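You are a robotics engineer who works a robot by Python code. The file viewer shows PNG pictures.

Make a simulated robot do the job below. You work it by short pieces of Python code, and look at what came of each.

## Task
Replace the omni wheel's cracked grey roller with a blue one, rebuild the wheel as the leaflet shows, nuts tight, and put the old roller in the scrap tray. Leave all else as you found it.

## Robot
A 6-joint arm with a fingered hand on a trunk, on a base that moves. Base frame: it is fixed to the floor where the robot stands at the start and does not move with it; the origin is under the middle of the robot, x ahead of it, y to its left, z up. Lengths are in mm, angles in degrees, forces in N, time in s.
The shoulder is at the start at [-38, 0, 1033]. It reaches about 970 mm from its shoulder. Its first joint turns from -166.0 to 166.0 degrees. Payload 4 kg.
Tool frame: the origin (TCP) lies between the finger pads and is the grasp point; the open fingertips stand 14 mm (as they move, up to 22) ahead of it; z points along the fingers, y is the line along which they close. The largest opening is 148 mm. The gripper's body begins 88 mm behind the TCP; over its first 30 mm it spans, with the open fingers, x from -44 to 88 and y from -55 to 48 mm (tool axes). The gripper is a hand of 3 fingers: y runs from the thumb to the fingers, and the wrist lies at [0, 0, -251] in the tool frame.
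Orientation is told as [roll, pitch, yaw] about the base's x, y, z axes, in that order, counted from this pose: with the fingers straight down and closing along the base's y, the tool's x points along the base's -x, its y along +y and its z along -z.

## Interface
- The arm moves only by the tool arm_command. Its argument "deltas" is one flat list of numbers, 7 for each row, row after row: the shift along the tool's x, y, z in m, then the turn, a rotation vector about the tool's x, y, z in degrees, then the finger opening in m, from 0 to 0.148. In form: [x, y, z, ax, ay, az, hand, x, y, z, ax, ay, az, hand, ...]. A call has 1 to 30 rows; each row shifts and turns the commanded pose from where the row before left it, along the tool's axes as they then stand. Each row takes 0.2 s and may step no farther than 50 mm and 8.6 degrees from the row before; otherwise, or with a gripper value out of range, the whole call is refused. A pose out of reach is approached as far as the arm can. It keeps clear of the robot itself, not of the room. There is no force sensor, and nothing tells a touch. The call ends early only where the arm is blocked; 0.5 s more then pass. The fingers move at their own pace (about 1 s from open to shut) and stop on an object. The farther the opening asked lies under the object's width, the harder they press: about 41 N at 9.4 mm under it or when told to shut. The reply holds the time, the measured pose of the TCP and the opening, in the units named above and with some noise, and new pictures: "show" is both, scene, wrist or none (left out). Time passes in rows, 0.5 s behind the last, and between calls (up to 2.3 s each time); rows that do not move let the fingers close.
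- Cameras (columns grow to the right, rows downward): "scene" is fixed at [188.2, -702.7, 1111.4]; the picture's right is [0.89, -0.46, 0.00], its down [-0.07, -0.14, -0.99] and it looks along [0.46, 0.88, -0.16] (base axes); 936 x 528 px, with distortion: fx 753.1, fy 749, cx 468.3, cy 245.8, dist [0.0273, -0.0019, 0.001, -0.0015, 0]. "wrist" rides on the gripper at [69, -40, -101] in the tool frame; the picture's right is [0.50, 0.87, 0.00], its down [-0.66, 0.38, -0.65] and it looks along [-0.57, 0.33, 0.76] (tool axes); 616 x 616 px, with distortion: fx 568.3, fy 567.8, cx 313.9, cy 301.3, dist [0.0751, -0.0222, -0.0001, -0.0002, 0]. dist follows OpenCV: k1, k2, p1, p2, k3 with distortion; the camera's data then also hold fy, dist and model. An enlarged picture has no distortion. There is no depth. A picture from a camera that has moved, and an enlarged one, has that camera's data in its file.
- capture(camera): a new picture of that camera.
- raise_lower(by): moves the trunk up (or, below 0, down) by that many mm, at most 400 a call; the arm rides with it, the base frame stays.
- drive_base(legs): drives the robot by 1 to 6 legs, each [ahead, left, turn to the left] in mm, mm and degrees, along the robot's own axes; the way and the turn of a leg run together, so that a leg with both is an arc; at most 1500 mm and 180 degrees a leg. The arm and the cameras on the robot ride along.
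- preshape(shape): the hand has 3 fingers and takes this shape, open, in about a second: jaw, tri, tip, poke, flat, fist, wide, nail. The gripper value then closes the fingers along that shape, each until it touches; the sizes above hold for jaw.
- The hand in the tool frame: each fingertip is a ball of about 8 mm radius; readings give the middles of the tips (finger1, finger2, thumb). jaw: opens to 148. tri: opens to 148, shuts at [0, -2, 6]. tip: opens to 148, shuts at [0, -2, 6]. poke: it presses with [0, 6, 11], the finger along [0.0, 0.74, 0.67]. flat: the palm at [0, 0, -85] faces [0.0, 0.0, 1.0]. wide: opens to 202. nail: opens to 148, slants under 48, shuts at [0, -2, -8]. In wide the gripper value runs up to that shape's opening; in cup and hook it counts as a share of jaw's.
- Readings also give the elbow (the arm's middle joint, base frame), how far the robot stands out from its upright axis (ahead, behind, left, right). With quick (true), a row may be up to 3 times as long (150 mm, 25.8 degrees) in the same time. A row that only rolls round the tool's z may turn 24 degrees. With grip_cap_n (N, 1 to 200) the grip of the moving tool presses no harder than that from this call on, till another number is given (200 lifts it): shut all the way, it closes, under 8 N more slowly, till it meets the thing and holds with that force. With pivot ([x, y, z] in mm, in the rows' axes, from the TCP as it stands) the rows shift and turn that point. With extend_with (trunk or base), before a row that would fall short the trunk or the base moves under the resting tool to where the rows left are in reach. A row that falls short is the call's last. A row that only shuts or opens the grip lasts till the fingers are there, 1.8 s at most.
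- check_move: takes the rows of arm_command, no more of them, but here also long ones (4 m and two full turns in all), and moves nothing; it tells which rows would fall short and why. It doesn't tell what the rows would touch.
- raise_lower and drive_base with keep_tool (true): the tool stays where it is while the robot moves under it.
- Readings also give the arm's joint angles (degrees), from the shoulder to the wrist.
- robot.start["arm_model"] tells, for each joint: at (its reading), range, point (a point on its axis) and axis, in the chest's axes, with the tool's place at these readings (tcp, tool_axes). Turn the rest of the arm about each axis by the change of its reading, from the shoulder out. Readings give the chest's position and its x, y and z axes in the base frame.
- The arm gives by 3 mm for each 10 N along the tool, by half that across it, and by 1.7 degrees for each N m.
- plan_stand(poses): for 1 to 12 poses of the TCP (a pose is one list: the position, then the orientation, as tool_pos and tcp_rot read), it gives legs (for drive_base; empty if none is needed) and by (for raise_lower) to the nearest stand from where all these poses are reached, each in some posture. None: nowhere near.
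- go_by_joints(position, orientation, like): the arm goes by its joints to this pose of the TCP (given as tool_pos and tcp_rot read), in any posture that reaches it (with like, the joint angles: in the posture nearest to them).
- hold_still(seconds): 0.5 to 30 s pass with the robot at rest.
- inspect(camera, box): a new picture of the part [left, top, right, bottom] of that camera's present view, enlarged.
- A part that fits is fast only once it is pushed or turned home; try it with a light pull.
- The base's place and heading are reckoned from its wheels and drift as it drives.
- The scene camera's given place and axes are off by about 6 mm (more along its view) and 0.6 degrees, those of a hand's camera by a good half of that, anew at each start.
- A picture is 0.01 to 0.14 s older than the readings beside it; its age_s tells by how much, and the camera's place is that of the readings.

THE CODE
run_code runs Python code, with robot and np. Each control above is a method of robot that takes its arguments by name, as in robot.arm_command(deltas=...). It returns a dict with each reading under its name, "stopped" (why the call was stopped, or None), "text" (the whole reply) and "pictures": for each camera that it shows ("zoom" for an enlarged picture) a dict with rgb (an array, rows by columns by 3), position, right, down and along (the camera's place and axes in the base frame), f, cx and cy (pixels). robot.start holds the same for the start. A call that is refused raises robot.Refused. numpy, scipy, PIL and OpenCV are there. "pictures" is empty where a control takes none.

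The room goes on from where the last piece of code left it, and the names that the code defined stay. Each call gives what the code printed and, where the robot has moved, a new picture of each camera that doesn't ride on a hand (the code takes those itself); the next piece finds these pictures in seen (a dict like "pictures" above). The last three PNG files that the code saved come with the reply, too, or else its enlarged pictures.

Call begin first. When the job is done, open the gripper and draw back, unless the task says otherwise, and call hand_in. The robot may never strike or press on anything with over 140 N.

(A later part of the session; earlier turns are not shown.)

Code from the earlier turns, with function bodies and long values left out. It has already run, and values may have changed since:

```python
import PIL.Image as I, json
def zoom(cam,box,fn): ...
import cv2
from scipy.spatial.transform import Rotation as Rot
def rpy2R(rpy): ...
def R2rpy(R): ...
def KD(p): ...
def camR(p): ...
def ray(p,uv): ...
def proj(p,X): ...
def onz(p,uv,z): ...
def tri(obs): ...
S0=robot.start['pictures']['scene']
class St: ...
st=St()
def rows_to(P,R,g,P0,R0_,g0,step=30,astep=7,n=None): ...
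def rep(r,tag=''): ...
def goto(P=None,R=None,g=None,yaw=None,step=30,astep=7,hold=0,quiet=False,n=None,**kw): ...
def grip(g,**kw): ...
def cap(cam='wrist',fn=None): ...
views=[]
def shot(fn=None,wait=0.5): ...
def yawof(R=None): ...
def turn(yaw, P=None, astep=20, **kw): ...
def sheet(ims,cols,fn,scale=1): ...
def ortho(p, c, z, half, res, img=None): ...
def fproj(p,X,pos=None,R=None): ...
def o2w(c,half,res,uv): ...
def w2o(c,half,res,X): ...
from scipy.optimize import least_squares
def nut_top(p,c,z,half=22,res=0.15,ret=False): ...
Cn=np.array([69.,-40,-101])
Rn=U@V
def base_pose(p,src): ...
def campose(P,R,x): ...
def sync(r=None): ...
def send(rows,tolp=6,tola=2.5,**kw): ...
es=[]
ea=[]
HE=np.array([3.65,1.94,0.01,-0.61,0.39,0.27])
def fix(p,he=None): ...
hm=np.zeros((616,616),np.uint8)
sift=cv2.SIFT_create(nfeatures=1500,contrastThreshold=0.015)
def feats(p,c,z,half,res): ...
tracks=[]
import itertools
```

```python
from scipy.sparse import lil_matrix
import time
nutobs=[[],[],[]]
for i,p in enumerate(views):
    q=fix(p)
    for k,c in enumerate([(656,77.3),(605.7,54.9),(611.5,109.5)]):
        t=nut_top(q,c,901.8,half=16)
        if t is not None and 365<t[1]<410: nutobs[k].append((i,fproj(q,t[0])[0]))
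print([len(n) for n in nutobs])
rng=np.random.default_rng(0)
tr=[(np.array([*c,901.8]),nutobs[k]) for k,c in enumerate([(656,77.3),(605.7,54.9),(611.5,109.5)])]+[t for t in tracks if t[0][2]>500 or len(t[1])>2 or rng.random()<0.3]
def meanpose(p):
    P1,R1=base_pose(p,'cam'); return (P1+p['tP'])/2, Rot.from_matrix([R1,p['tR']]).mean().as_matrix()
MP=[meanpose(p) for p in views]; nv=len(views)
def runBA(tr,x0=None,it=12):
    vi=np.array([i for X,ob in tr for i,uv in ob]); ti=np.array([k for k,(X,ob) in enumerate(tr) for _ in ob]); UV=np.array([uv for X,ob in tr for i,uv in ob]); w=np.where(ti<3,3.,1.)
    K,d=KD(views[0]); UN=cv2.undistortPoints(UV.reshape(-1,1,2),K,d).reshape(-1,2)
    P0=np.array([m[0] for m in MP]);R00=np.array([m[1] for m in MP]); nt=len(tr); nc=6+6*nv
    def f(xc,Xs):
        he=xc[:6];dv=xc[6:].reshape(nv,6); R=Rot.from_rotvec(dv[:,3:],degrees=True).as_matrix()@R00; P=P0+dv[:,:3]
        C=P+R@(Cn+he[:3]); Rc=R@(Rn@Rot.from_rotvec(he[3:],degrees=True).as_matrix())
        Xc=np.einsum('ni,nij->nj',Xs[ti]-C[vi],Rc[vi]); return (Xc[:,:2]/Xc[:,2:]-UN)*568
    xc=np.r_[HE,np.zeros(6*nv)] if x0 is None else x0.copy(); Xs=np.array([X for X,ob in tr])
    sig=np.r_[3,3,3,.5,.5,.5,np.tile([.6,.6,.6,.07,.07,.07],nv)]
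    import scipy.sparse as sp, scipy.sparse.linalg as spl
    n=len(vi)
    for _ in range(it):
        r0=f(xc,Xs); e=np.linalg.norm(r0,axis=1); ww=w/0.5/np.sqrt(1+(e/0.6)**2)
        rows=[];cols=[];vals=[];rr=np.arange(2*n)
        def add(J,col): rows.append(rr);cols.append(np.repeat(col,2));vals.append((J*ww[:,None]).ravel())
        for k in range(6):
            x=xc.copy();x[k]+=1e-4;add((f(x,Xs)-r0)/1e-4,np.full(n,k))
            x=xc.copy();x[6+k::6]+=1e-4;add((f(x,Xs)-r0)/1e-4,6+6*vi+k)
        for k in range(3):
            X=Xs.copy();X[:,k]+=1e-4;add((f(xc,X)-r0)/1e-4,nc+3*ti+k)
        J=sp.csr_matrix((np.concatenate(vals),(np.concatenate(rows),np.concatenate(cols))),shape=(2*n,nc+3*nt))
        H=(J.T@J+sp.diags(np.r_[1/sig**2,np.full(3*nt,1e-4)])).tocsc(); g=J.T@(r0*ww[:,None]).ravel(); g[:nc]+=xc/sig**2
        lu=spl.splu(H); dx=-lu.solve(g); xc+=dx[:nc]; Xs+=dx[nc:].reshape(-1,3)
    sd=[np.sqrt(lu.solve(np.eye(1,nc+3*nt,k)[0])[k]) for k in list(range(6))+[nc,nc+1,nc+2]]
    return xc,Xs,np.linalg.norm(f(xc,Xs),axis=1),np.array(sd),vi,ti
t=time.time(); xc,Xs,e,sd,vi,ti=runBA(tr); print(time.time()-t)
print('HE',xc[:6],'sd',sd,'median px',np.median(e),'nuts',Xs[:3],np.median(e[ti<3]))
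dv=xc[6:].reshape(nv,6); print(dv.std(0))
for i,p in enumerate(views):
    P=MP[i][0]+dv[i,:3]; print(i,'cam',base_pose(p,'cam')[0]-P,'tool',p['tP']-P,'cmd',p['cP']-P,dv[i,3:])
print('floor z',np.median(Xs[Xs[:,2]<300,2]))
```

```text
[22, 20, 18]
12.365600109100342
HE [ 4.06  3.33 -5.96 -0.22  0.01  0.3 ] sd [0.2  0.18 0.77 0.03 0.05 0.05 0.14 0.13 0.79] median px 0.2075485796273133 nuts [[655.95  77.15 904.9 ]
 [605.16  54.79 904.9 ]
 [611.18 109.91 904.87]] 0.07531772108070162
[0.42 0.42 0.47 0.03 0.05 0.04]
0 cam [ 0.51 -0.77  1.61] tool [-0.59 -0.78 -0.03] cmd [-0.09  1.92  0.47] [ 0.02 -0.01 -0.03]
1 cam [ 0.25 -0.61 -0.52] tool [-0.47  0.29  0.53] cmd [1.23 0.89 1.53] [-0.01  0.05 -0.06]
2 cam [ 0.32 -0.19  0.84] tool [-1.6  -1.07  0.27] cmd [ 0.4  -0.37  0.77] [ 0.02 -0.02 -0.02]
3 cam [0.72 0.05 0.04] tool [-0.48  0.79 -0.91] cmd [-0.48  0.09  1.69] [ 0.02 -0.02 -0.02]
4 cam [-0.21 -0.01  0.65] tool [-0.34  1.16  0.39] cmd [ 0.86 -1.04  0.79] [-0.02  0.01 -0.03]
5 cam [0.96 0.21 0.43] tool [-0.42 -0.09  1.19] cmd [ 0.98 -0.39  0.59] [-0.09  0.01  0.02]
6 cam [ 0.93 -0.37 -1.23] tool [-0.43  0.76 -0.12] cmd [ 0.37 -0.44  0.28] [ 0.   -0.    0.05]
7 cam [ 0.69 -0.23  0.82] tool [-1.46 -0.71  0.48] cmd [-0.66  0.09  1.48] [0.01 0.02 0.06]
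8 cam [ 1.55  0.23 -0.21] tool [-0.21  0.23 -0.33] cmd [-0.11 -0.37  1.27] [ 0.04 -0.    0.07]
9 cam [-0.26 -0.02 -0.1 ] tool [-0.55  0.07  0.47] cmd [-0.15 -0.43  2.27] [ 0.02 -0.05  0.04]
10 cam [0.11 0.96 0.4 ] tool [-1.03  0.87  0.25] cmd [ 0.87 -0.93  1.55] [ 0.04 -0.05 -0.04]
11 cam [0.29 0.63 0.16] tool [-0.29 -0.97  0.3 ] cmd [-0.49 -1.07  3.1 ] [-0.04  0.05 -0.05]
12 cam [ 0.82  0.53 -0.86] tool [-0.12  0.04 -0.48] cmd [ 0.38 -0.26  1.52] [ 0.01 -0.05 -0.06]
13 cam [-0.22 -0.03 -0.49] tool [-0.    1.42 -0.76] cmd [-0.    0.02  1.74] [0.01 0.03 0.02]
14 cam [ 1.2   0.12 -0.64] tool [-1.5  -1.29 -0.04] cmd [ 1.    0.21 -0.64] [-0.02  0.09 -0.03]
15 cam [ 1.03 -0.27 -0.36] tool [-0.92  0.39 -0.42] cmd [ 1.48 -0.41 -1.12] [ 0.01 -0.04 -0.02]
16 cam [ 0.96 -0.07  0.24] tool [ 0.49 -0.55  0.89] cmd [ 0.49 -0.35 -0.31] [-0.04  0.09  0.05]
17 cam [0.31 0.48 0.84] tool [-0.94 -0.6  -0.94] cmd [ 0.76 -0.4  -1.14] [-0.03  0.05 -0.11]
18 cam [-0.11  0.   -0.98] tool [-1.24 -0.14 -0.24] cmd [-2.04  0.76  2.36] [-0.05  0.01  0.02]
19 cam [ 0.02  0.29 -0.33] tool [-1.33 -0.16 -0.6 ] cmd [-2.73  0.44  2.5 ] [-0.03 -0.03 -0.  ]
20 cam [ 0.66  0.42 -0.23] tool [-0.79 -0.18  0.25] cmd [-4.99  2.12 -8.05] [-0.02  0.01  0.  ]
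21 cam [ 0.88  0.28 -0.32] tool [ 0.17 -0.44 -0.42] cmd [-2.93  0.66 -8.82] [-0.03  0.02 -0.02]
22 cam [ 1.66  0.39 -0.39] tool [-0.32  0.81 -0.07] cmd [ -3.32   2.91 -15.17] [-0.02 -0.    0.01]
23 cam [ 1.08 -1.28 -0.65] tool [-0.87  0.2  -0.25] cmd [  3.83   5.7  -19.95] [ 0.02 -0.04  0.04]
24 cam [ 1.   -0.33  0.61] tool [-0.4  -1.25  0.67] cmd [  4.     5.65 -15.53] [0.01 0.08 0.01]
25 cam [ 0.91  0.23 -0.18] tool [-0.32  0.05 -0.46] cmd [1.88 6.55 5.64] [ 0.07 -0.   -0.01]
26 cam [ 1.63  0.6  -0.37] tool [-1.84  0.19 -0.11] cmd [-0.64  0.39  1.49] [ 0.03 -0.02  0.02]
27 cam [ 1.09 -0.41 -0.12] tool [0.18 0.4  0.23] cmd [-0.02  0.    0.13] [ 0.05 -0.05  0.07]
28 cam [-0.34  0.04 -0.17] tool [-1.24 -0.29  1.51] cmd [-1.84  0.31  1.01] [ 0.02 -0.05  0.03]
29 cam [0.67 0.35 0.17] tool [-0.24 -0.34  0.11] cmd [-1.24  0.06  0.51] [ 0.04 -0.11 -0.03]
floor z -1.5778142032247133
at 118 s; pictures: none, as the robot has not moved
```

```python
HE=xc[:6].copy()
def setpose(p,P,R):
    q=dict(p); c,Rc=campose(P,R,HE); q['position']=c; q['right'],q['down'],q['along']=Rc.T; q['P']=P; q['R']=R; return q
V=[setpose(p,MP[i][0]+dv[i,:3],Rot.from_rotvec(dv[i,3:],degrees=True).as_matrix()@MP[i][1]) for i,p in enumerate(views)]
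NUT=Xs[:3].copy(); WC=NUT.mean(0); print(WC)
zs=Xs[(Xs[:,2]>800)&(Xs[:,2]<930)]
print(np.histogram(zs[:,2],bins=np.arange(815,912,2)))
def blend(vs,c,z,half,res):
    os_=np.array([ortho(q,c,z,half,res) for q in vs]).astype(float); ms=np.array([ortho(q,c,z,half,res,img=255-hm)>250 for q in vs])
    os_[~ms]=np.nan
    import warnings
    with warnings.catch_warnings():
        warnings.simplefilter('ignore'); return np.nan_to_num(np.nanmedian(os_,0)).astype(np.uint8)
def grid(im,c,half,res,step=10):
    im=im.copy(); 
    if np.isscalar(half): half=(half,half)
    for x in np.arange(np.ceil((c[0]-half[0])/step)*step,c[0]+half[0],step):
        v=int(round(w2o(c,half,res,[x,0])[0,1])); cv2.line(im,(0,v),(12,v),(0,255,0),1); cv2.putText(im,'%d'%x,(14,v+4),0,0.4,(0,255,0),1)
    for y in np.arange(np.ceil((c[1]-half[1])/step)*step,c[1]+half[1],step):
        u=int(round(w2o(c,half,res,[0,y])[0,0])); cv2.line(im,(u,0),(u,12),(0,255,0),1); cv2.putText(im,'%d'%y,(u-12,24),0,0.4,(0,255,0),1)
    return im
# height by focus: plate top outline and knob top
def sharp(vs,c,z,half,res,mask=None):
    gs=[];ms=[]
    for q in vs:
        o=ortho(q,c,z,half,res).astype(np.float32); m=cv2.erode((ortho(q,c,z,half,res,img=255-hm)>250).astype(np.uint8),np.ones((7,7)))>0
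        g=np.log(o.sum(2)+30); gs.append(np.stack([cv2.Sobel(g,5,1,0),cv2.Sobel(g,5,0,1)],-1)*m[...,None]); ms.append(m)
    s=np.sum(gs,0)/np.maximum(np.sum(ms,0),3)[...,None]; e=(s**2).sum(-1)
    return (e*mask).sum() if mask is not None else e.sum()
yy,xx=np.mgrid[:500,:500]; rr=np.hypot(xx-249.5,yy-249.5)*0.3
print([(z,round(sharp(V[:14],WC,z,75,0.3,(rr>46)),0)) for z in np.arange(884,895,1.)])
print([(z,round(sharp(V[:14],WC,z,75,0.3,(rr<13)),0)) for z in np.arange(896,906,1.)])
```

```text
[624.1   80.62 904.89]
(array([  5,   7,  20,  10,  18,  12,   9,  13,  28,  15,  19,  29,  30,  62,  23,  18,   7,  10,  16,  13,   8,   6,   7,   9,  13,   2,   6,   1,   1,   3,
         5,   9,   7,  10,  10,  18,  87,  49,  13,   1,   3,  21,  13,  31,  89, 113,   2,   0]), array([815, 817, 819, 821, 823, 825, 827, 829, 831, 833, 835, 837, 839, 841, 843, 845, 847, 849, 851, 853, 855, 857, 859, 861, 863, 865, 867, 869, 871, 873,
       875, 877, 879, 881, 883, 885, 887, 889, 891, 893, 895, 897, 899, 901, 903, 905, 907, 909, 911]))
[(np.float64(884.0), np.float64(13599.0)), (np.float64(885.0), np.float64(16384.0)), (np.float64(886.0), np.float64(20077.0)), (np.float64(887.0), np.float64(24797.0)), (np.float64(888.0), np.float64(31009.0)), (np.float64(889.0), np.float64(38301.0)), (np.float64(890.0), np.float64(34856.0)), (np.float64(891.0), np.float64(23815.0)), (np.float64(892.0), np.float64(16004.0)), (np.float64(893.0), np.float64(12123.0)), (np.float64(894.0), np.float64(10042.0))]
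[(np.float64(896.0), np.float64(267.0)), (np.float64(897.0), np.float64(283.0)), (np.float64(898.0), np.float64(313.0)), (np.float64(899.0), np.float64(370.0)), (np.float64(900.0), np.float64(460.0)), (np.float64(901.0), np.float64(687.0)), (np.float64(902.0), np.float64(994.0)), (np.float64(903.0), np.float64(1434.0)), (np.float64(904.0), np.float64(1011.0)), (np.float64(905.0), np.float64(618.0))]
at 118 s; pictures: none, as the robot has not moved
```

```python
I.fromarray(grid(blend(V[:18]+V[26:],WC,889.4,75,0.15),WC,75,0.15)).save('a.png')
c=(560,-170);h=(130,180)
for z in np.arange(826,860,3.): print(z,round(sharp([V[i] for i in (0,1,5,6,7,18,19,20,21,22,26,27,28)],(620,-180),z,(80,140),0.5)),round(sharp([V[i] for i in (0,1,4,5,21,22,25,26)],(492,-145),z,(30,80),0.4)))
I.fromarray(grid(blend([V[i] for i in (0,1,5,6,7,18,19,20,21,22,26,27,28)],c,846,h,0.3),c,h,0.3,20)).save('b.png')
```

```text
826.0 10009 5998
829.0 9820 4192
832.0 11049 2535
835.0 13284 1286
838.0 19693 812
841.0 20710 651
844.0 18774 618
847.0 10651 700
850.0 8507 835
853.0 7624 980
856.0 7370 1126
859.0 7597 1243
at 118 s; pictures: a.png, b.png
```

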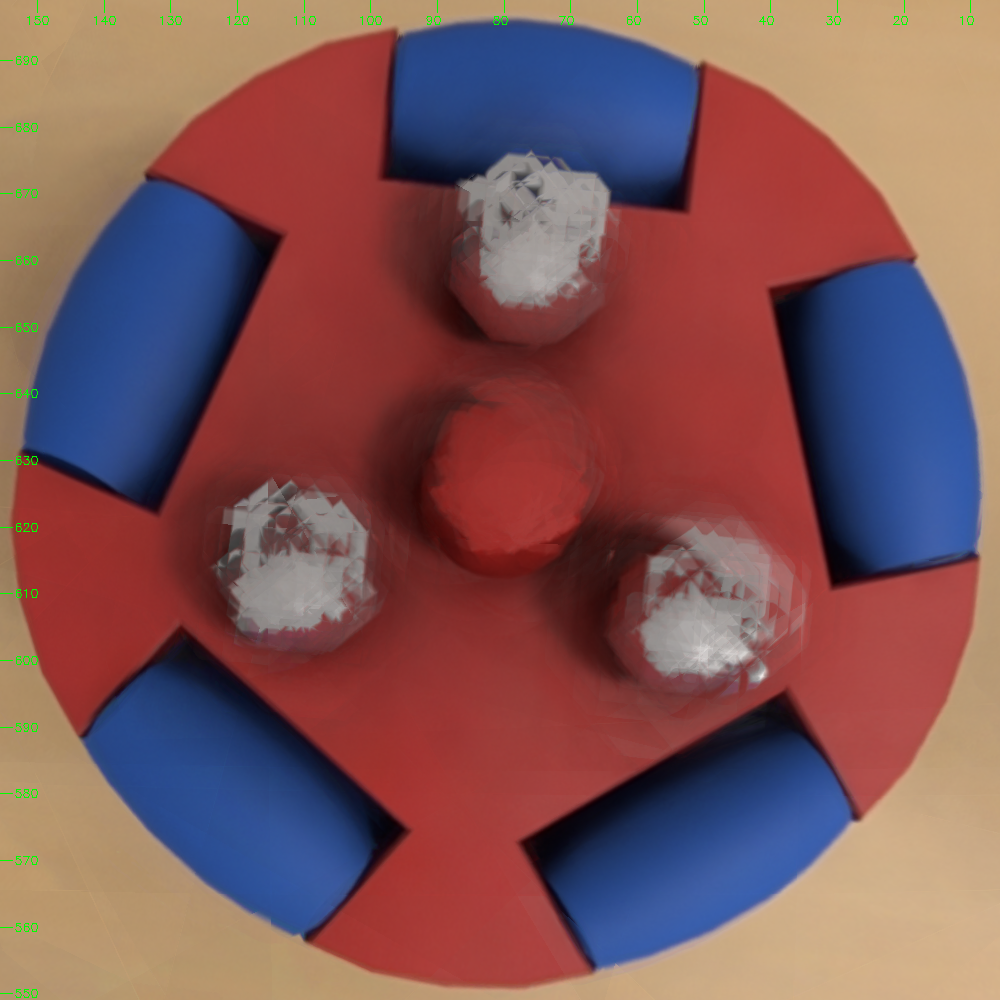

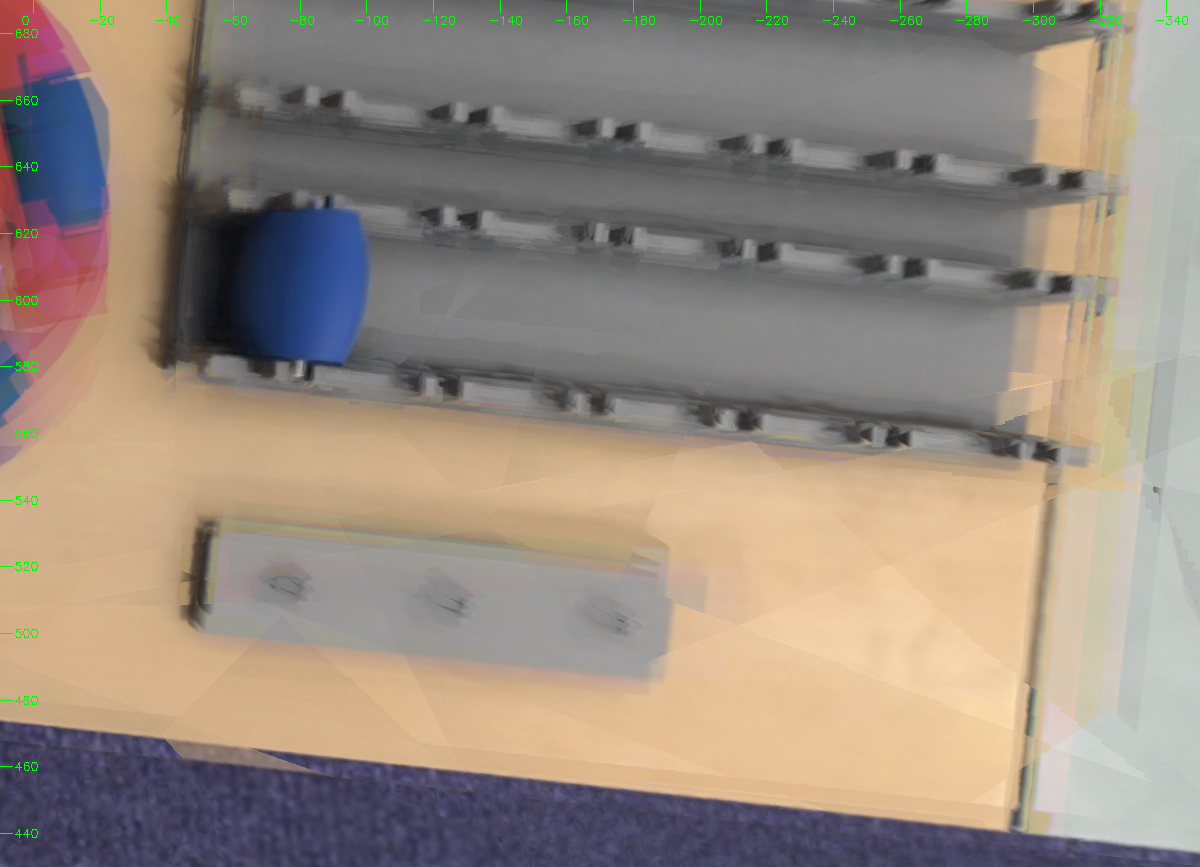

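```python
def wshot(fn=None,wait=0.5):
    p=shot(fn,wait); return setpose(p,*meanpose(p))
def wzoom(q,box,fn=None):
    z=robot.inspect(camera='wrist',box=[int(b) for b in box])['pictures']['zoom']
    if fn: I.fromarray(z['rgb']).save(fn)
    # carry the corrected camera pose over to the enlarged picture
    raw=robot.capture(camera='wrist')['pictures']['wrist']
    z=dict(z); Rz=camR(q)@camR(raw).T@camR(z); z['position']=q['position']; z['right'],z['down'],z['along']=Rz.T; return z
t=time.time(); t0=st.last['time']
RV=[]
goto([540,-60,970],quiet=True)
for P,yaw in [([512,-120,900],-30),([512,-120,900],-120),([512,-120,900],-210),([600,-110,910],-210),([600,-110,910],-120),([600,-120,910],-30),([600,-220,910],-30),([600,-220,910],-120)]:
    turn(yaw,P=P); RV.append(wshot()); rep(st.last)
print('wall',time.time()-t,'sim',st.last['time']-t0)
sheet([p['rgb'] for p in RV],4,'a.png',0.75)
```

```text
 t=121.1 pos [513.5, -121.8, 900.3] rot [-0.3, -0.2, -30.0] g 147.7 err [ 1.5 -1.8  0.3] j [12.9, 26.5, 0.0, 86.6, 2.4, 56.4, -74.0] 
 t=123.4 pos [512.3, -121.8, 901.1] rot [0.1, -0.3, -120.0] g 147.7 err [ 0.3 -1.8  1.1] j [13.0, 26.4, 0.0, 86.7, 2.5, 56.5, 15.8] 
 t=125.7 pos [513.4, -118.9, 900.9] rot [0.1, 0.3, 150.0] g 147.7 err [1.4 1.1 0.9] j [12.9, 26.0, 0.0, 87.3, 2.6, 56.0, 105.9] 
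 t=127.3 pos [598.9, -108.4, 907.8] rot [0.2, 0.1, 150.1] g 147.7 err [-1.1  1.6 -2.2] j [10.1, 39.0, 0.0, 61.7, 1.7, 68.8, 109.4] 
 t=129.5 pos [600.0, -111.3, 910.0] rot [0.3, -0.3, -119.8] g 147.7 err [ 0.  -1.3  0. ] j [10.2, 39.2, 0.0, 60.9, 1.6, 69.3, 19.3] 
 t=131.9 pos [601.3, -120.0, 909.8] rot [-0.1, -0.1, -30.1] g 147.7 err [ 1.3  0.  -0.2] j [11.2, 39.7, 0.0, 60.0, 2.0, 69.9, -71.6] 
 t=133.6 pos [601.1, -220.2, 911.4] rot [-0.1, -0.1, -30.1] g 147.7 err [ 1.1 -0.2  1.4] j [19.9, 46.0, 0.0, 48.2, 3.6, 75.7, -80.4] 
 t=135.8 pos [600.8, -220.6, 910.0] rot [0.2, -0.2, -119.8] g 147.7 err [ 0.8 -0.6  0. ] j [20.0, 45.8, 0.0, 48.7, 3.5, 75.4, 9.3] 
wall 13.589962244033813 sim 17.80000000000001
at 136 s; pictures: scene, a.png
```

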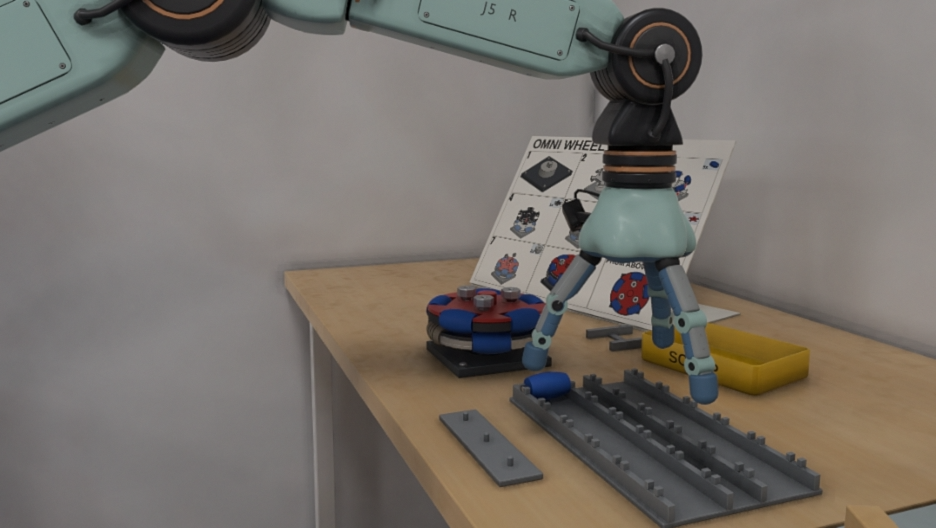

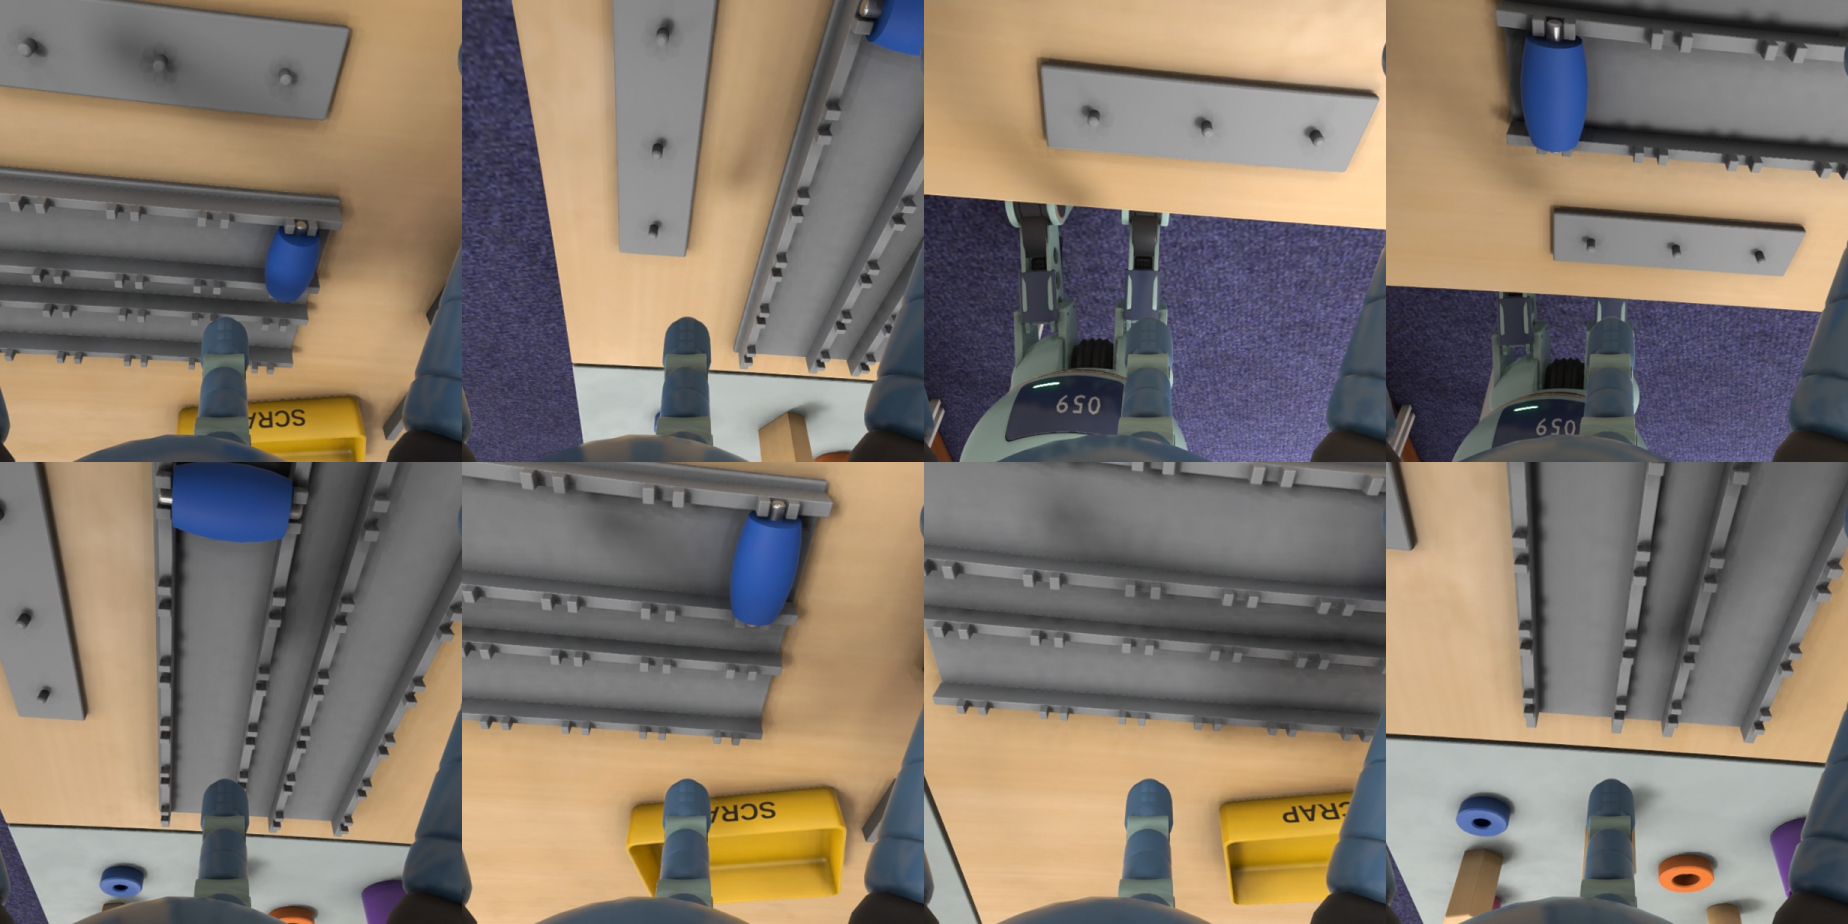

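```python
def sp(i,u,v): return (RV[i],((u-462*(i%4)+.5)/.75-.5,(v-462*(i//4)+.5)/.75-.5))
print(tri([sp(0,286,78),sp(1,663,36),sp(2,1093,117)]))
print(tri([sp(0,158,64),sp(1,657,151),sp(2,1206,129)]))
print(tri([sp(0,28,48),sp(1,653,231),sp(2,1317,139)]))
print('pegplate corners',tri([sp(0,348,28),sp(2,1047,146)]),tri([sp(0,329,119),sp(2,1042,63)]))
sheet([grid(ortho(RV[i],(512,-120),833,(25,70),0.15),(512,-120),(25,70),0.15) for i in (0,1,2)],1,'a.png')
sheet([grid(ortho(RV[i],(605,-150),845,(45,110),0.25),(605,-150),(45,110),0.25,20) for i in (0,3,4,5,6,7)],2,'b.png')
```

```text
(array([504.74, -95.1 , 829.42]), [0.07, 0.27, 0.31])
(array([ 498.69, -147.16,  829.8 ]), [0.93, 0.15, 0.85])
(array([ 493.02, -198.33,  830.17]), [0.09, 0.1, 0.04])
pegplate corners (array([487.23, -70.8 , 824.15]), [0.68, 0.68]) (array([526.47, -74.02, 823.28]), [0.98, 0.98])
at 136 s; pictures: a.png, b.png
```

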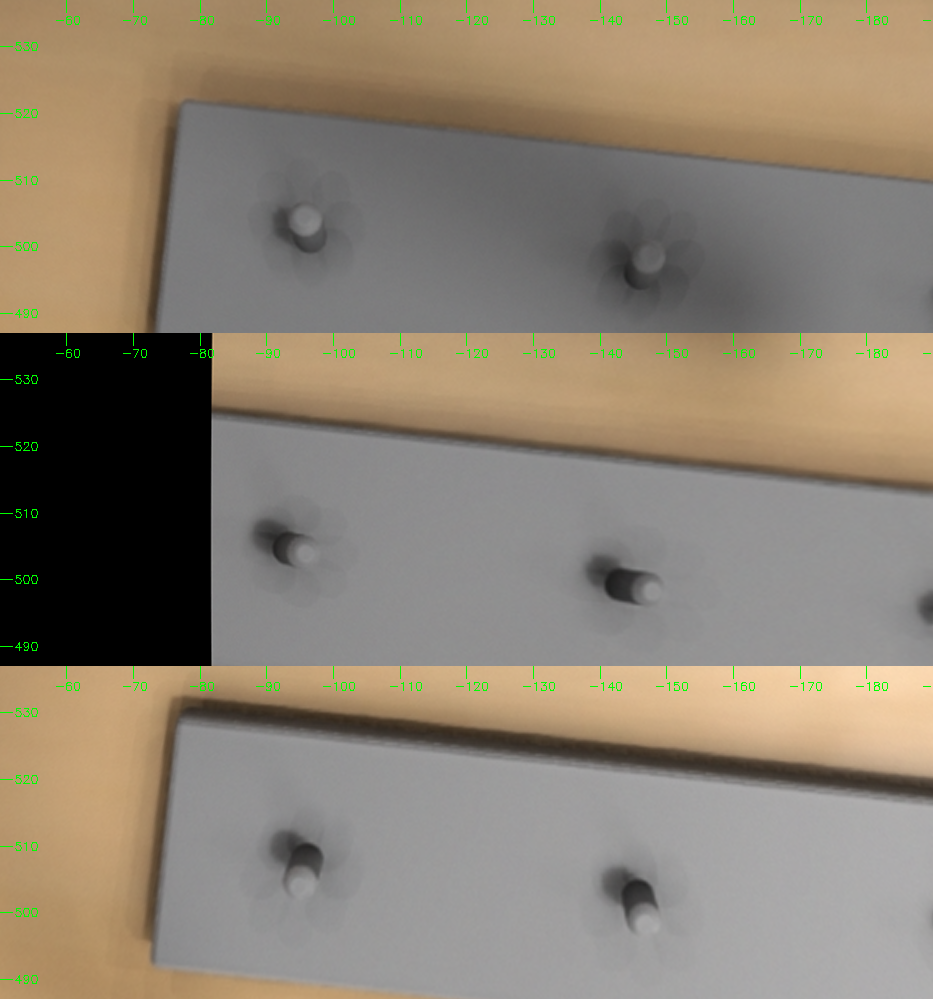

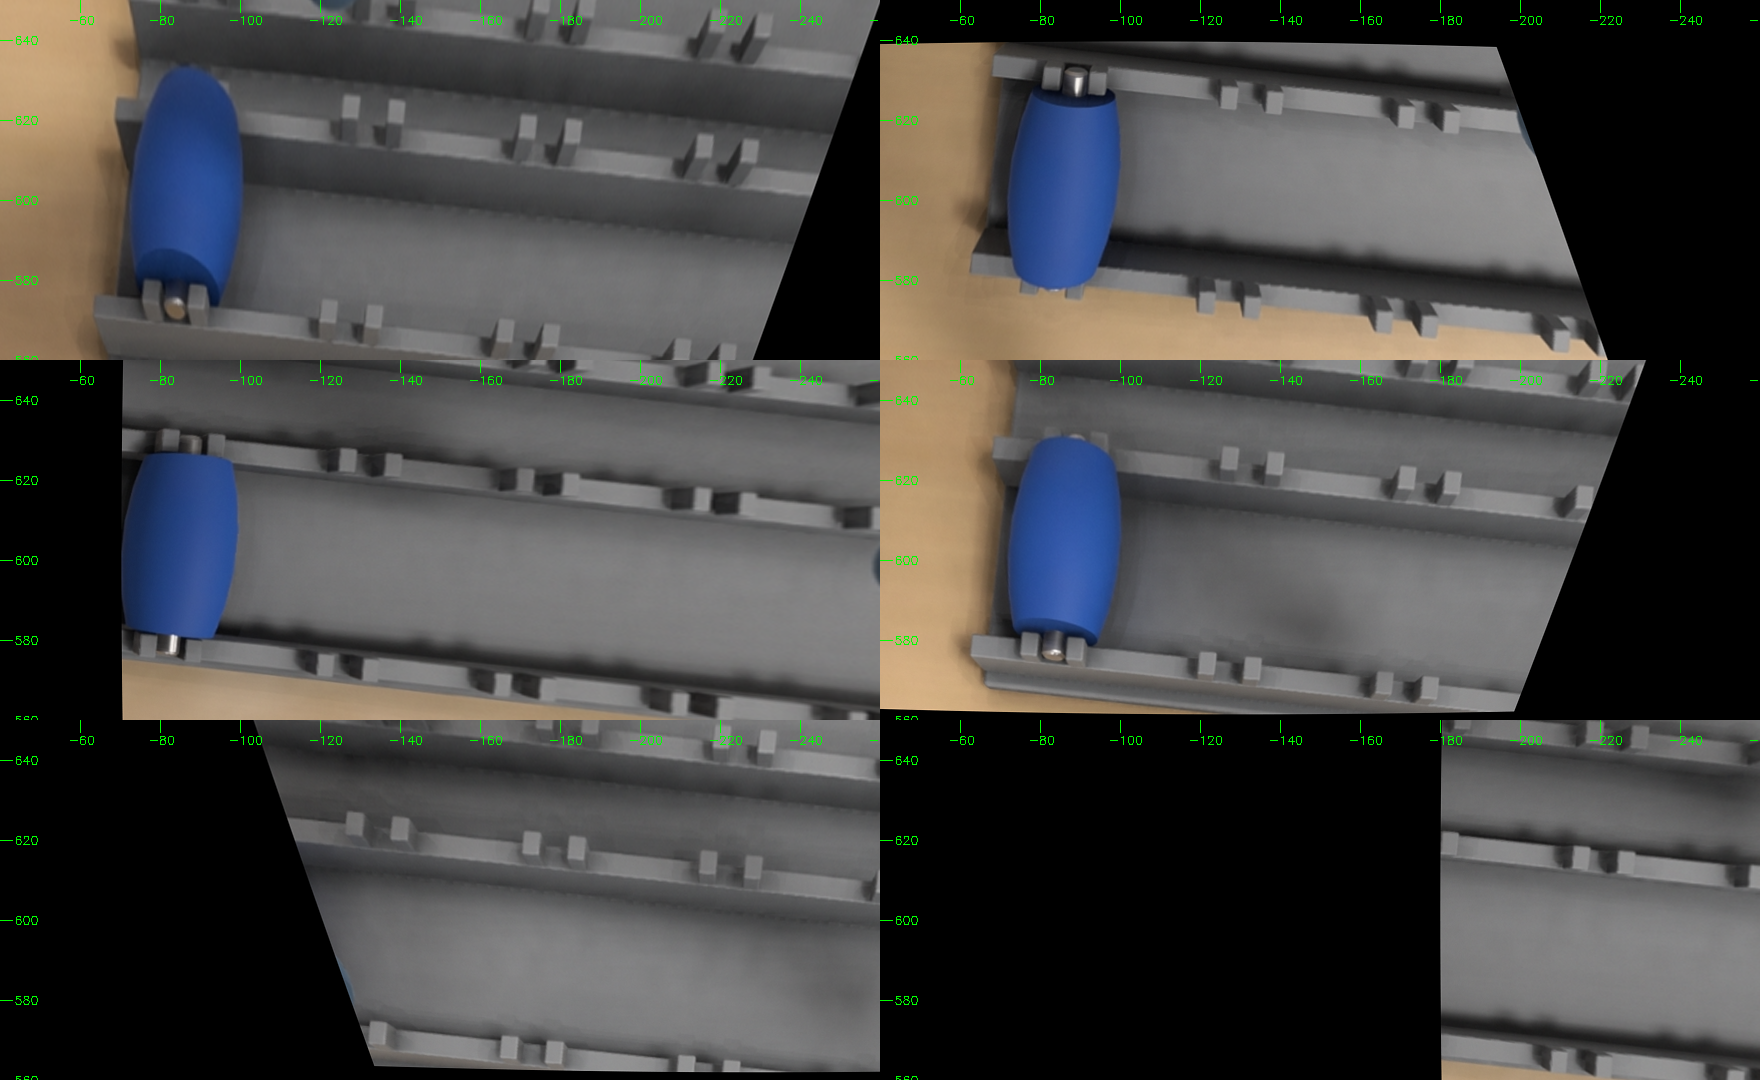

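```python
goto([560,-100,990],quiet=True); turn(-30,P=[560,0,1000])
z1=zoom('scene',[410,275,566,363],'a.png'); z2=zoom('scene',[420,385,576,493],'b.png'); z3=zoom('scene',[560,400,750,528],'c.png')
print({k:v for k,v in z1.items() if k!='rgb'})
```

```text
{'position': array([ 188.2, -702.7, 1111.4]), 'right': array([ 0.89, -0.46,  0.  ]), 'down': array([-0.07, -0.14, -0.99]), 'along': array([ 0.46,  0.88, -0.16]), 'f': 4483.5, 'cx': 350.4, 'cy': -175.0, 'age_s': 0.068}
at 140 s; pictures: scene, a.png, b.png, c.png
```

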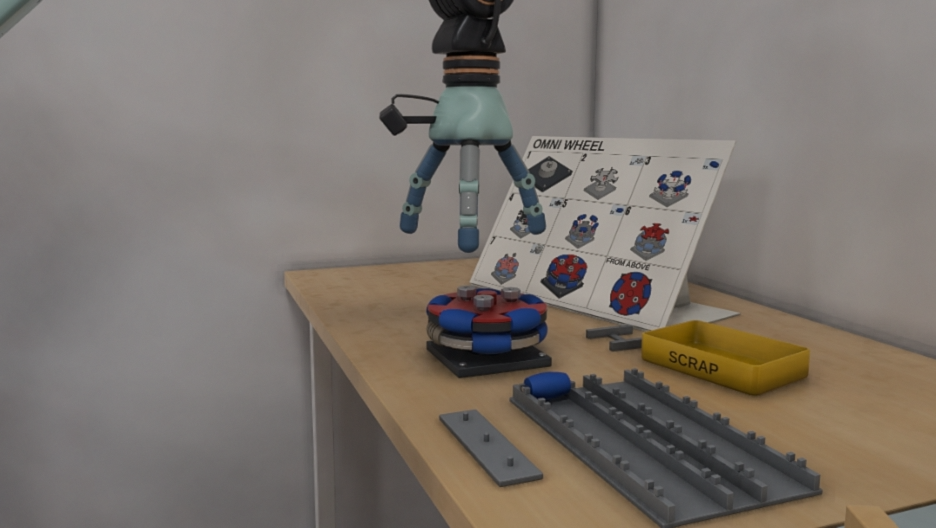

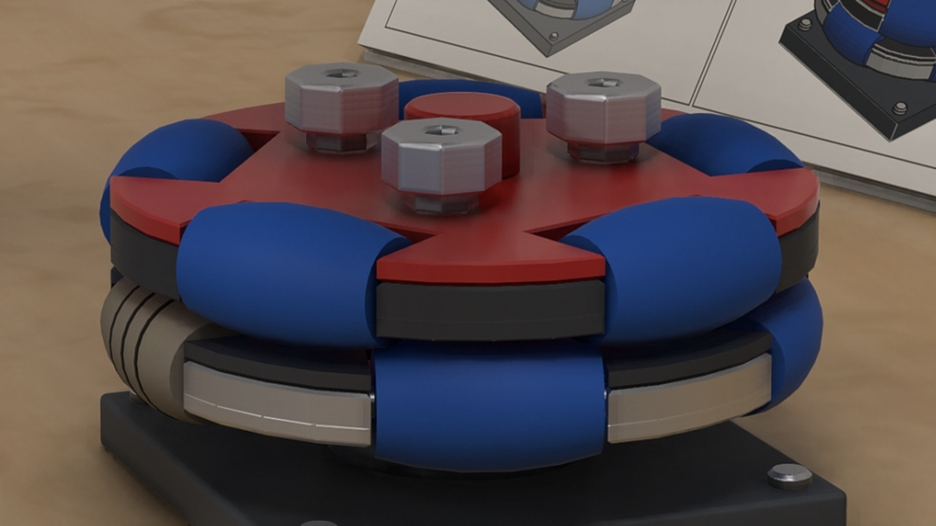

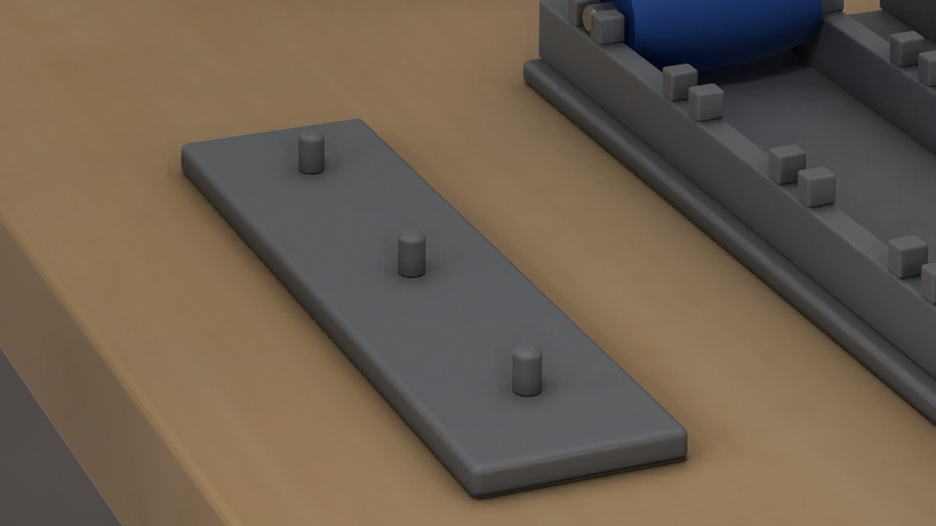

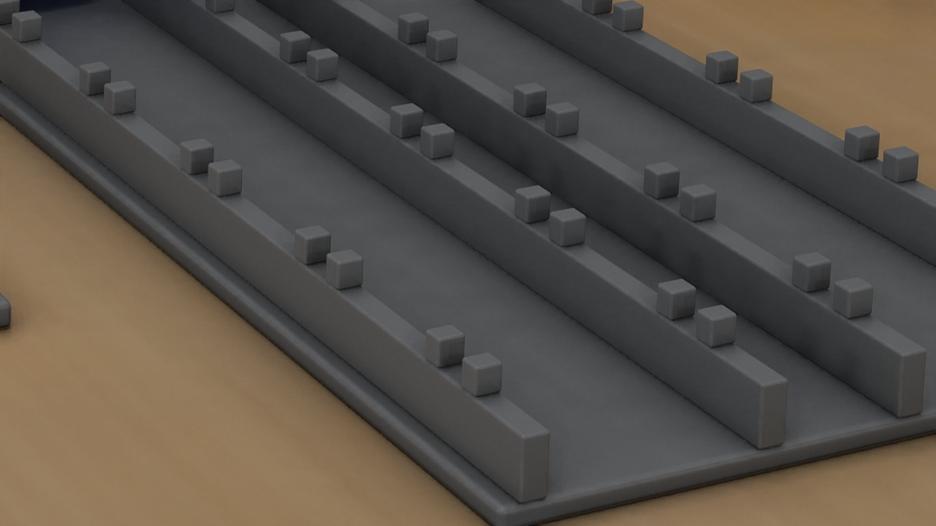

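```python
ru=np.array([np.cos(np.radians(-6.4)),np.sin(np.radians(-6.4)),0]); rv=np.array([ru[1],-ru[0],0])
def slot(k,row=0): return np.array([604.2,-85.8,845])+k*44.3*rv+row*ru*81
PEG=np.array([[504.4,-95.4,832],[498.5,-147.0,832],[492.8,-198.6,832]])
cal=[(z1,(342,72),NUT[2]),(z1,(442,129),NUT[1]),(z1,(604,82),NUT[0]),(z1,(463,104),[WC[0],WC[1],903]),(z2,(311,135),PEG[0]),(z2,(412,235),PEG[1]),(z2,(527,349),PEG[2]),
(z2,(680,69),slot(1)-25.2*ru-5.7*rv),(z2,(706,89),slot(1)-25.2*ru+5.7*rv),(z2,(787,149),slot(2)-25.2*ru-5.7*rv),(z2,(816,172),slot(2)-25.2*ru+5.7*rv),
(z3,(445,331),slot(5)-25.2*ru-5.7*rv),(z3,(481,359),slot(5)-25.2*ru+5.7*rv),(z3,(676,284),slot(5)+25.2*ru-5.7*rv),(z3,(715,311),slot(5)+25.2*ru+5.7*rv),(z3,(294,35),slot(2)+25.2*ru-5.7*rv),(z3,(322,53),slot(2)+25.2*ru+5.7*rv)]
Rs0=camR(S0)
def res(x):
    Rc=Rs0@Rot.from_rotvec(x[3:],degrees=True).as_matrix()
    return np.r_[np.concatenate([fproj(p,np.array(X,float),S0['position']+x[:3],Rc)[0]-uv for p,uv,X in cal])/2,x[:3]/7,x[3:]/.6]
s=least_squares(res,np.zeros(6)); SC=s.x; print(SC,(s.fun[:-6]*2).reshape(-1,2).T)
def sfix(p):
    q=dict(p); q['position']=S0['position']+SC[:3]; q['right'],q['down'],q['along']=(Rs0@Rot.from_rotvec(SC[3:],degrees=True).as_matrix()).T; return q
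def szoom(X,w=156,fn=None):
    u=fproj(sfix(S0),np.array(X,float))[0]; h=w*528/936
    b=[int(u[0]-w/2),int(u[1]-h/2),int(u[0]+w/2),int(u[1]+h/2)]
    if b[3]>528: b[1]-=b[3]-528;b[3]=528
    p=sfix(robot.inspect(camera='scene',box=b)['pictures']['zoom'])
    if fn: I.fromarray(p['rgb']).save(fn)
    return p
def oncyl(p,uv,c,rad):
    o,v=ray(p,uv); a=v[:2]@v[:2]; b=2*v[:2]@(o[:2]-c[:2]); cc=(o[:2]-c[:2])@(o[:2]-c[:2])-rad**2
    t=(-b-np.sqrt(b*b-4*a*cc))/(2*a); X=o+t*v; return X,np.degrees(np.arctan2(X[1]-c[1],X[0]-c[0]))
q=sfix(z1)
for n,uv in dict(redtop=(490,265),redbot=(490,283),blackbot=(490,341),lowblacktop=(290,364),lowblackbot=(290,385),silvertop=(290,387),silverbot=(290,439),lowroller=(490,400)).items(): print(n,oncyl(q,uv,WC,73))
print('nut',[oncyl(q,uv,NUT[1],11)[0] for uv in [(442,147),(442,196)]],oncyl(q,(442,215),NUT[1],7.5)[0])
q=sfix(z2); print([oncyl(q,uv,PEG[1],2.3)[0] for uv in [(412,240),(412,277)]]); print(onz(q,(475,470),824),onz(q,(475,497),820))
```

```text
[-5.27  1.44 -5.53 -0.26  0.31 -1.35] [[-1.49  0.3   0.88 -0.73 -3.62 -3.74 -1.45  3.75  4.1   3.67  4.26  1.22  2.22 -4.33 -3.39 -0.57 -1.33]
 [-0.96  0.26  3.69 -0.24  1.06  3.69  7.77 -5.14 -5.09 -3.82 -4.32 -3.71 -3.57  3.76  3.28  1.57  1.66]]
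redtop (array([593.68,  14.26, 888.38]), np.float64(-114.62024812159282))
redbot (array([593.78,  14.21, 884.87]), np.float64(-114.53964527726032))
blackbot (array([594.08,  14.08, 873.53]), np.float64(-114.27911605765689))
lowblacktop (array([564.24,  38.82, 865.77]), np.float64(-145.07245784679765))
lowblackbot (array([564.3 ,  38.74, 861.62]), np.float64(-144.99112611793936))
silvertop (array([564.31,  38.73, 861.23]), np.float64(-144.98337731146057))
silverbot (array([564.46,  38.52, 850.92]), np.float64(-144.78172834947654))
lowroller (array([594.39,  13.94, 861.94]), np.float64(-114.01281556966535))
nut [array([599.83,  45.17, 903.91]), array([600.07,  45.04, 894.08])] [601.87  48.05 889.37]
[array([ 498.02, -149.25,  832.72]), array([ 498.23, -149.28,  825.53])]
[ 472.56 -216.91  824.  ] [ 471.96 -218.21  820.  ]
at 140 s; pictures: none, as the robot has not moved
```

```python
def locate(q,refs,half=16):
    # shift of the camera that makes the seen nut tops match the known ones
    ob=[]
    for c in refs:
        t=nut_top(q,c,c[2],half=half)
        if t is not None and 365<t[1]<410: ob.append((c,fproj(q,t[0])[0]))
    s=least_squares(lambda d: np.r_[np.concatenate([fproj(q,c,q['position']+d)[0]-uv for c,uv in ob])/0.15,d/0.6],np.zeros(3))
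    return s.x,len(ob)
turn(-36.2,P=[605.2,54.8,990]); goto([605.2,54.8,935],quiet=True)
def meas(tag=''):
    q=wshot(); d,n=locate(q,NUT); P=q['P']+d
    print(tag,'cmd',st.P,'true-cmd',P-st.P,'read-true',q['P']-P,n,'yaw',st.yaw); return P
meas()
for d in [(1,0,0),(1,0,0),(-1,0,0),(-1,0,0),(0,1,0),(0,1,0),(0,-1,0),(0,-1,0),(0,0,-1),(0,0,-1),(0,0,1),(0,0,1),(0,0,10),(0,0,-10),(0,0,0)]:
    goto(st.P+d,quiet=True); meas(str(d))
for y in [-20,-52,-20,-36.2]:
    turn(y); meas()
```

```text
cmd [605.2  54.8 935. ] true-cmd [-0.73 -1.32 -0.34] read-true [-0.43  0.88 -0.98] 3 yaw -36.2
(1, 0, 0) cmd [606.2  54.8 935. ] true-cmd [-1.34 -0.41 -0.19] read-true [-0.06  0.41  0.06] 3 yaw -36.2
(1, 0, 0) cmd [607.2  54.8 935. ] true-cmd [-0.99 -0.02 -0.24] read-true [ 0.16 -0.36 -0.07] 3 yaw -36.2
(-1, 0, 0) cmd [606.2  54.8 935. ] true-cmd [-0.02 -0.   -0.17] read-true [ 0.2  -0.37 -0.09] 2 yaw -36.2
(-1, 0, 0) cmd [605.2  54.8 935. ] true-cmd [ 0.1   0.44 -0.14] read-true [-0.27  0.25 -0.21] 3 yaw -36.2
(0, 1, 0) cmd [605.2  55.8 935. ] true-cmd [ 0.57  0.31 -0.23] read-true [ 0.6   0.05 -0.09] 3 yaw -36.2
(0, 1, 0) cmd [605.2  56.8 935. ] true-cmd [ 0.83 -0.18 -0.19] read-true [0.3  0.14 0.72] 2 yaw -36.2
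(0, -1, 0) cmd [605.2  55.8 935. ] true-cmd [ 0.83  0.81 -0.19] read-true [0.3  0.14 0.72] 2 yaw -36.2
(0, -1, 0) cmd [605.2  54.8 935. ] true-cmd [ 0.72 -0.39 -0.07] read-true [-0.16  0.78  0.01] 3 yaw -36.2
(0, 0, -1) cmd [605.2  54.8 934. ] true-cmd [ 1.27  0.48 -0.14] read-true [ 0.31  0.2  -0.21] 3 yaw -36.2
(0, 0, -1) cmd [605.2  54.8 933. ] true-cmd [ 1.26  0.46 -0.19] read-true [0.67 0.52 0.98] 2 yaw -36.2
(0, 0, 1) cmd [605.2  54.8 934. ] true-cmd [ 2.05 -0.05  0.36] read-true [-0.59  0.27  0.33] 2 yaw -36.2
(0, 0, 1) cmd [605.2  54.8 935. ] true-cmd [ 1.1   0.44 -0.63] read-true [-0.13  0.27  0.22] 2 yaw -36.2
(0, 0, 10) cmd [605.2  54.8 945. ] true-cmd [2.27 0.84 0.38] read-true [-0.85  0.26 -0.23] 3 yaw -36.2
(0, 0, -10) cmd [605.2  54.8 935. ] true-cmd [2.29 0.83 0.03] read-true [-0.26  0.32  0.12] 3 yaw -36.2
(0, 0, 0) cmd [605.2  54.8 935. ] true-cmd [2.3  0.83 0.17] read-true [-0.26  0.33  0.04] 2 yaw -36.2
 cmd [605.2  54.8 935. ] true-cmd [ 2.31  0.9  -0.04] read-true [-0.52  0.41 -0.38] 3 yaw -20
 cmd [605.2  54.8 935. ] true-cmd [ 1.74  0.06 -0.06] read-true [-0.2   0.74  0.12] 2 yaw -52
 cmd [605.2  54.8 935. ] true-cmd [ 1.84  0.14 -0.31] read-true [-0.13  0.7   0.86] 2 yaw -20
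 cmd [605.2  54.8 935. ] true-cmd [ 1.68  0.04 -0.29] read-true [-0.68  0.67 -0.32] 3 yaw -36.2
at 162 s; pictures: scene
```

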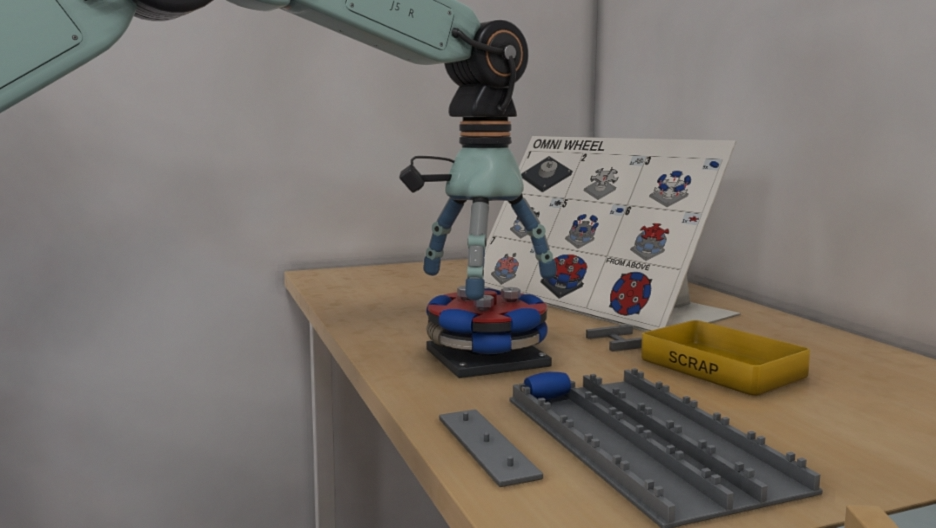

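```python
st.P=st.P+np.array([1.2,0,0])
grip(34); robot.hold_still(seconds=0.5)
goto([605.2,54.8,912],step=10)
q=wshot('a.png'); d,n=locate(q,NUT); print(q['P']+d,n,q['tips'])
def drawtips(p,P,R,tips,rad=8):
    im=p['rgb'].copy()
    for t in tips:
        X=P+R@np.array(t); u=fproj(p,X)[0]; dd=np.linalg.norm(X-p['position']); cv2.circle(im,(int(u[0]),int(u[1])),int(rad*p['f']/dd),(255,255,0),1,cv2.LINE_AA)
    return im
p=szoom([605,55,905],w=110); I.fromarray(drawtips(p,q['P']+d,q['R'],q['tips'])).save('b.png')
```

```text
grip 33.7 tips [[19.5, 11.8, 5.8], [-20.5, 12.2, 6.0], [0.5, -25.9, 5.9]] pos [605.3, 55.8, 935.4] [-0.2, -0.2, -36.1]
 t=166.2 pos [604.4, 54.4, 911.8] rot [-0.2, -0.2, -36.1] g 34.0 err [-0.8 -0.4 -0.2] j [-5.1, 38.6, 0.0, 61.6, -1.3, 69.2, -48.4] 
[604.89  53.71 910.96] 1 [[ 22.   12.7   6.1]
 [-21.2  13.2   6. ]
 [  0.3 -25.7   6. ]]
at 167 s; pictures: scene, a.png, b.png
```

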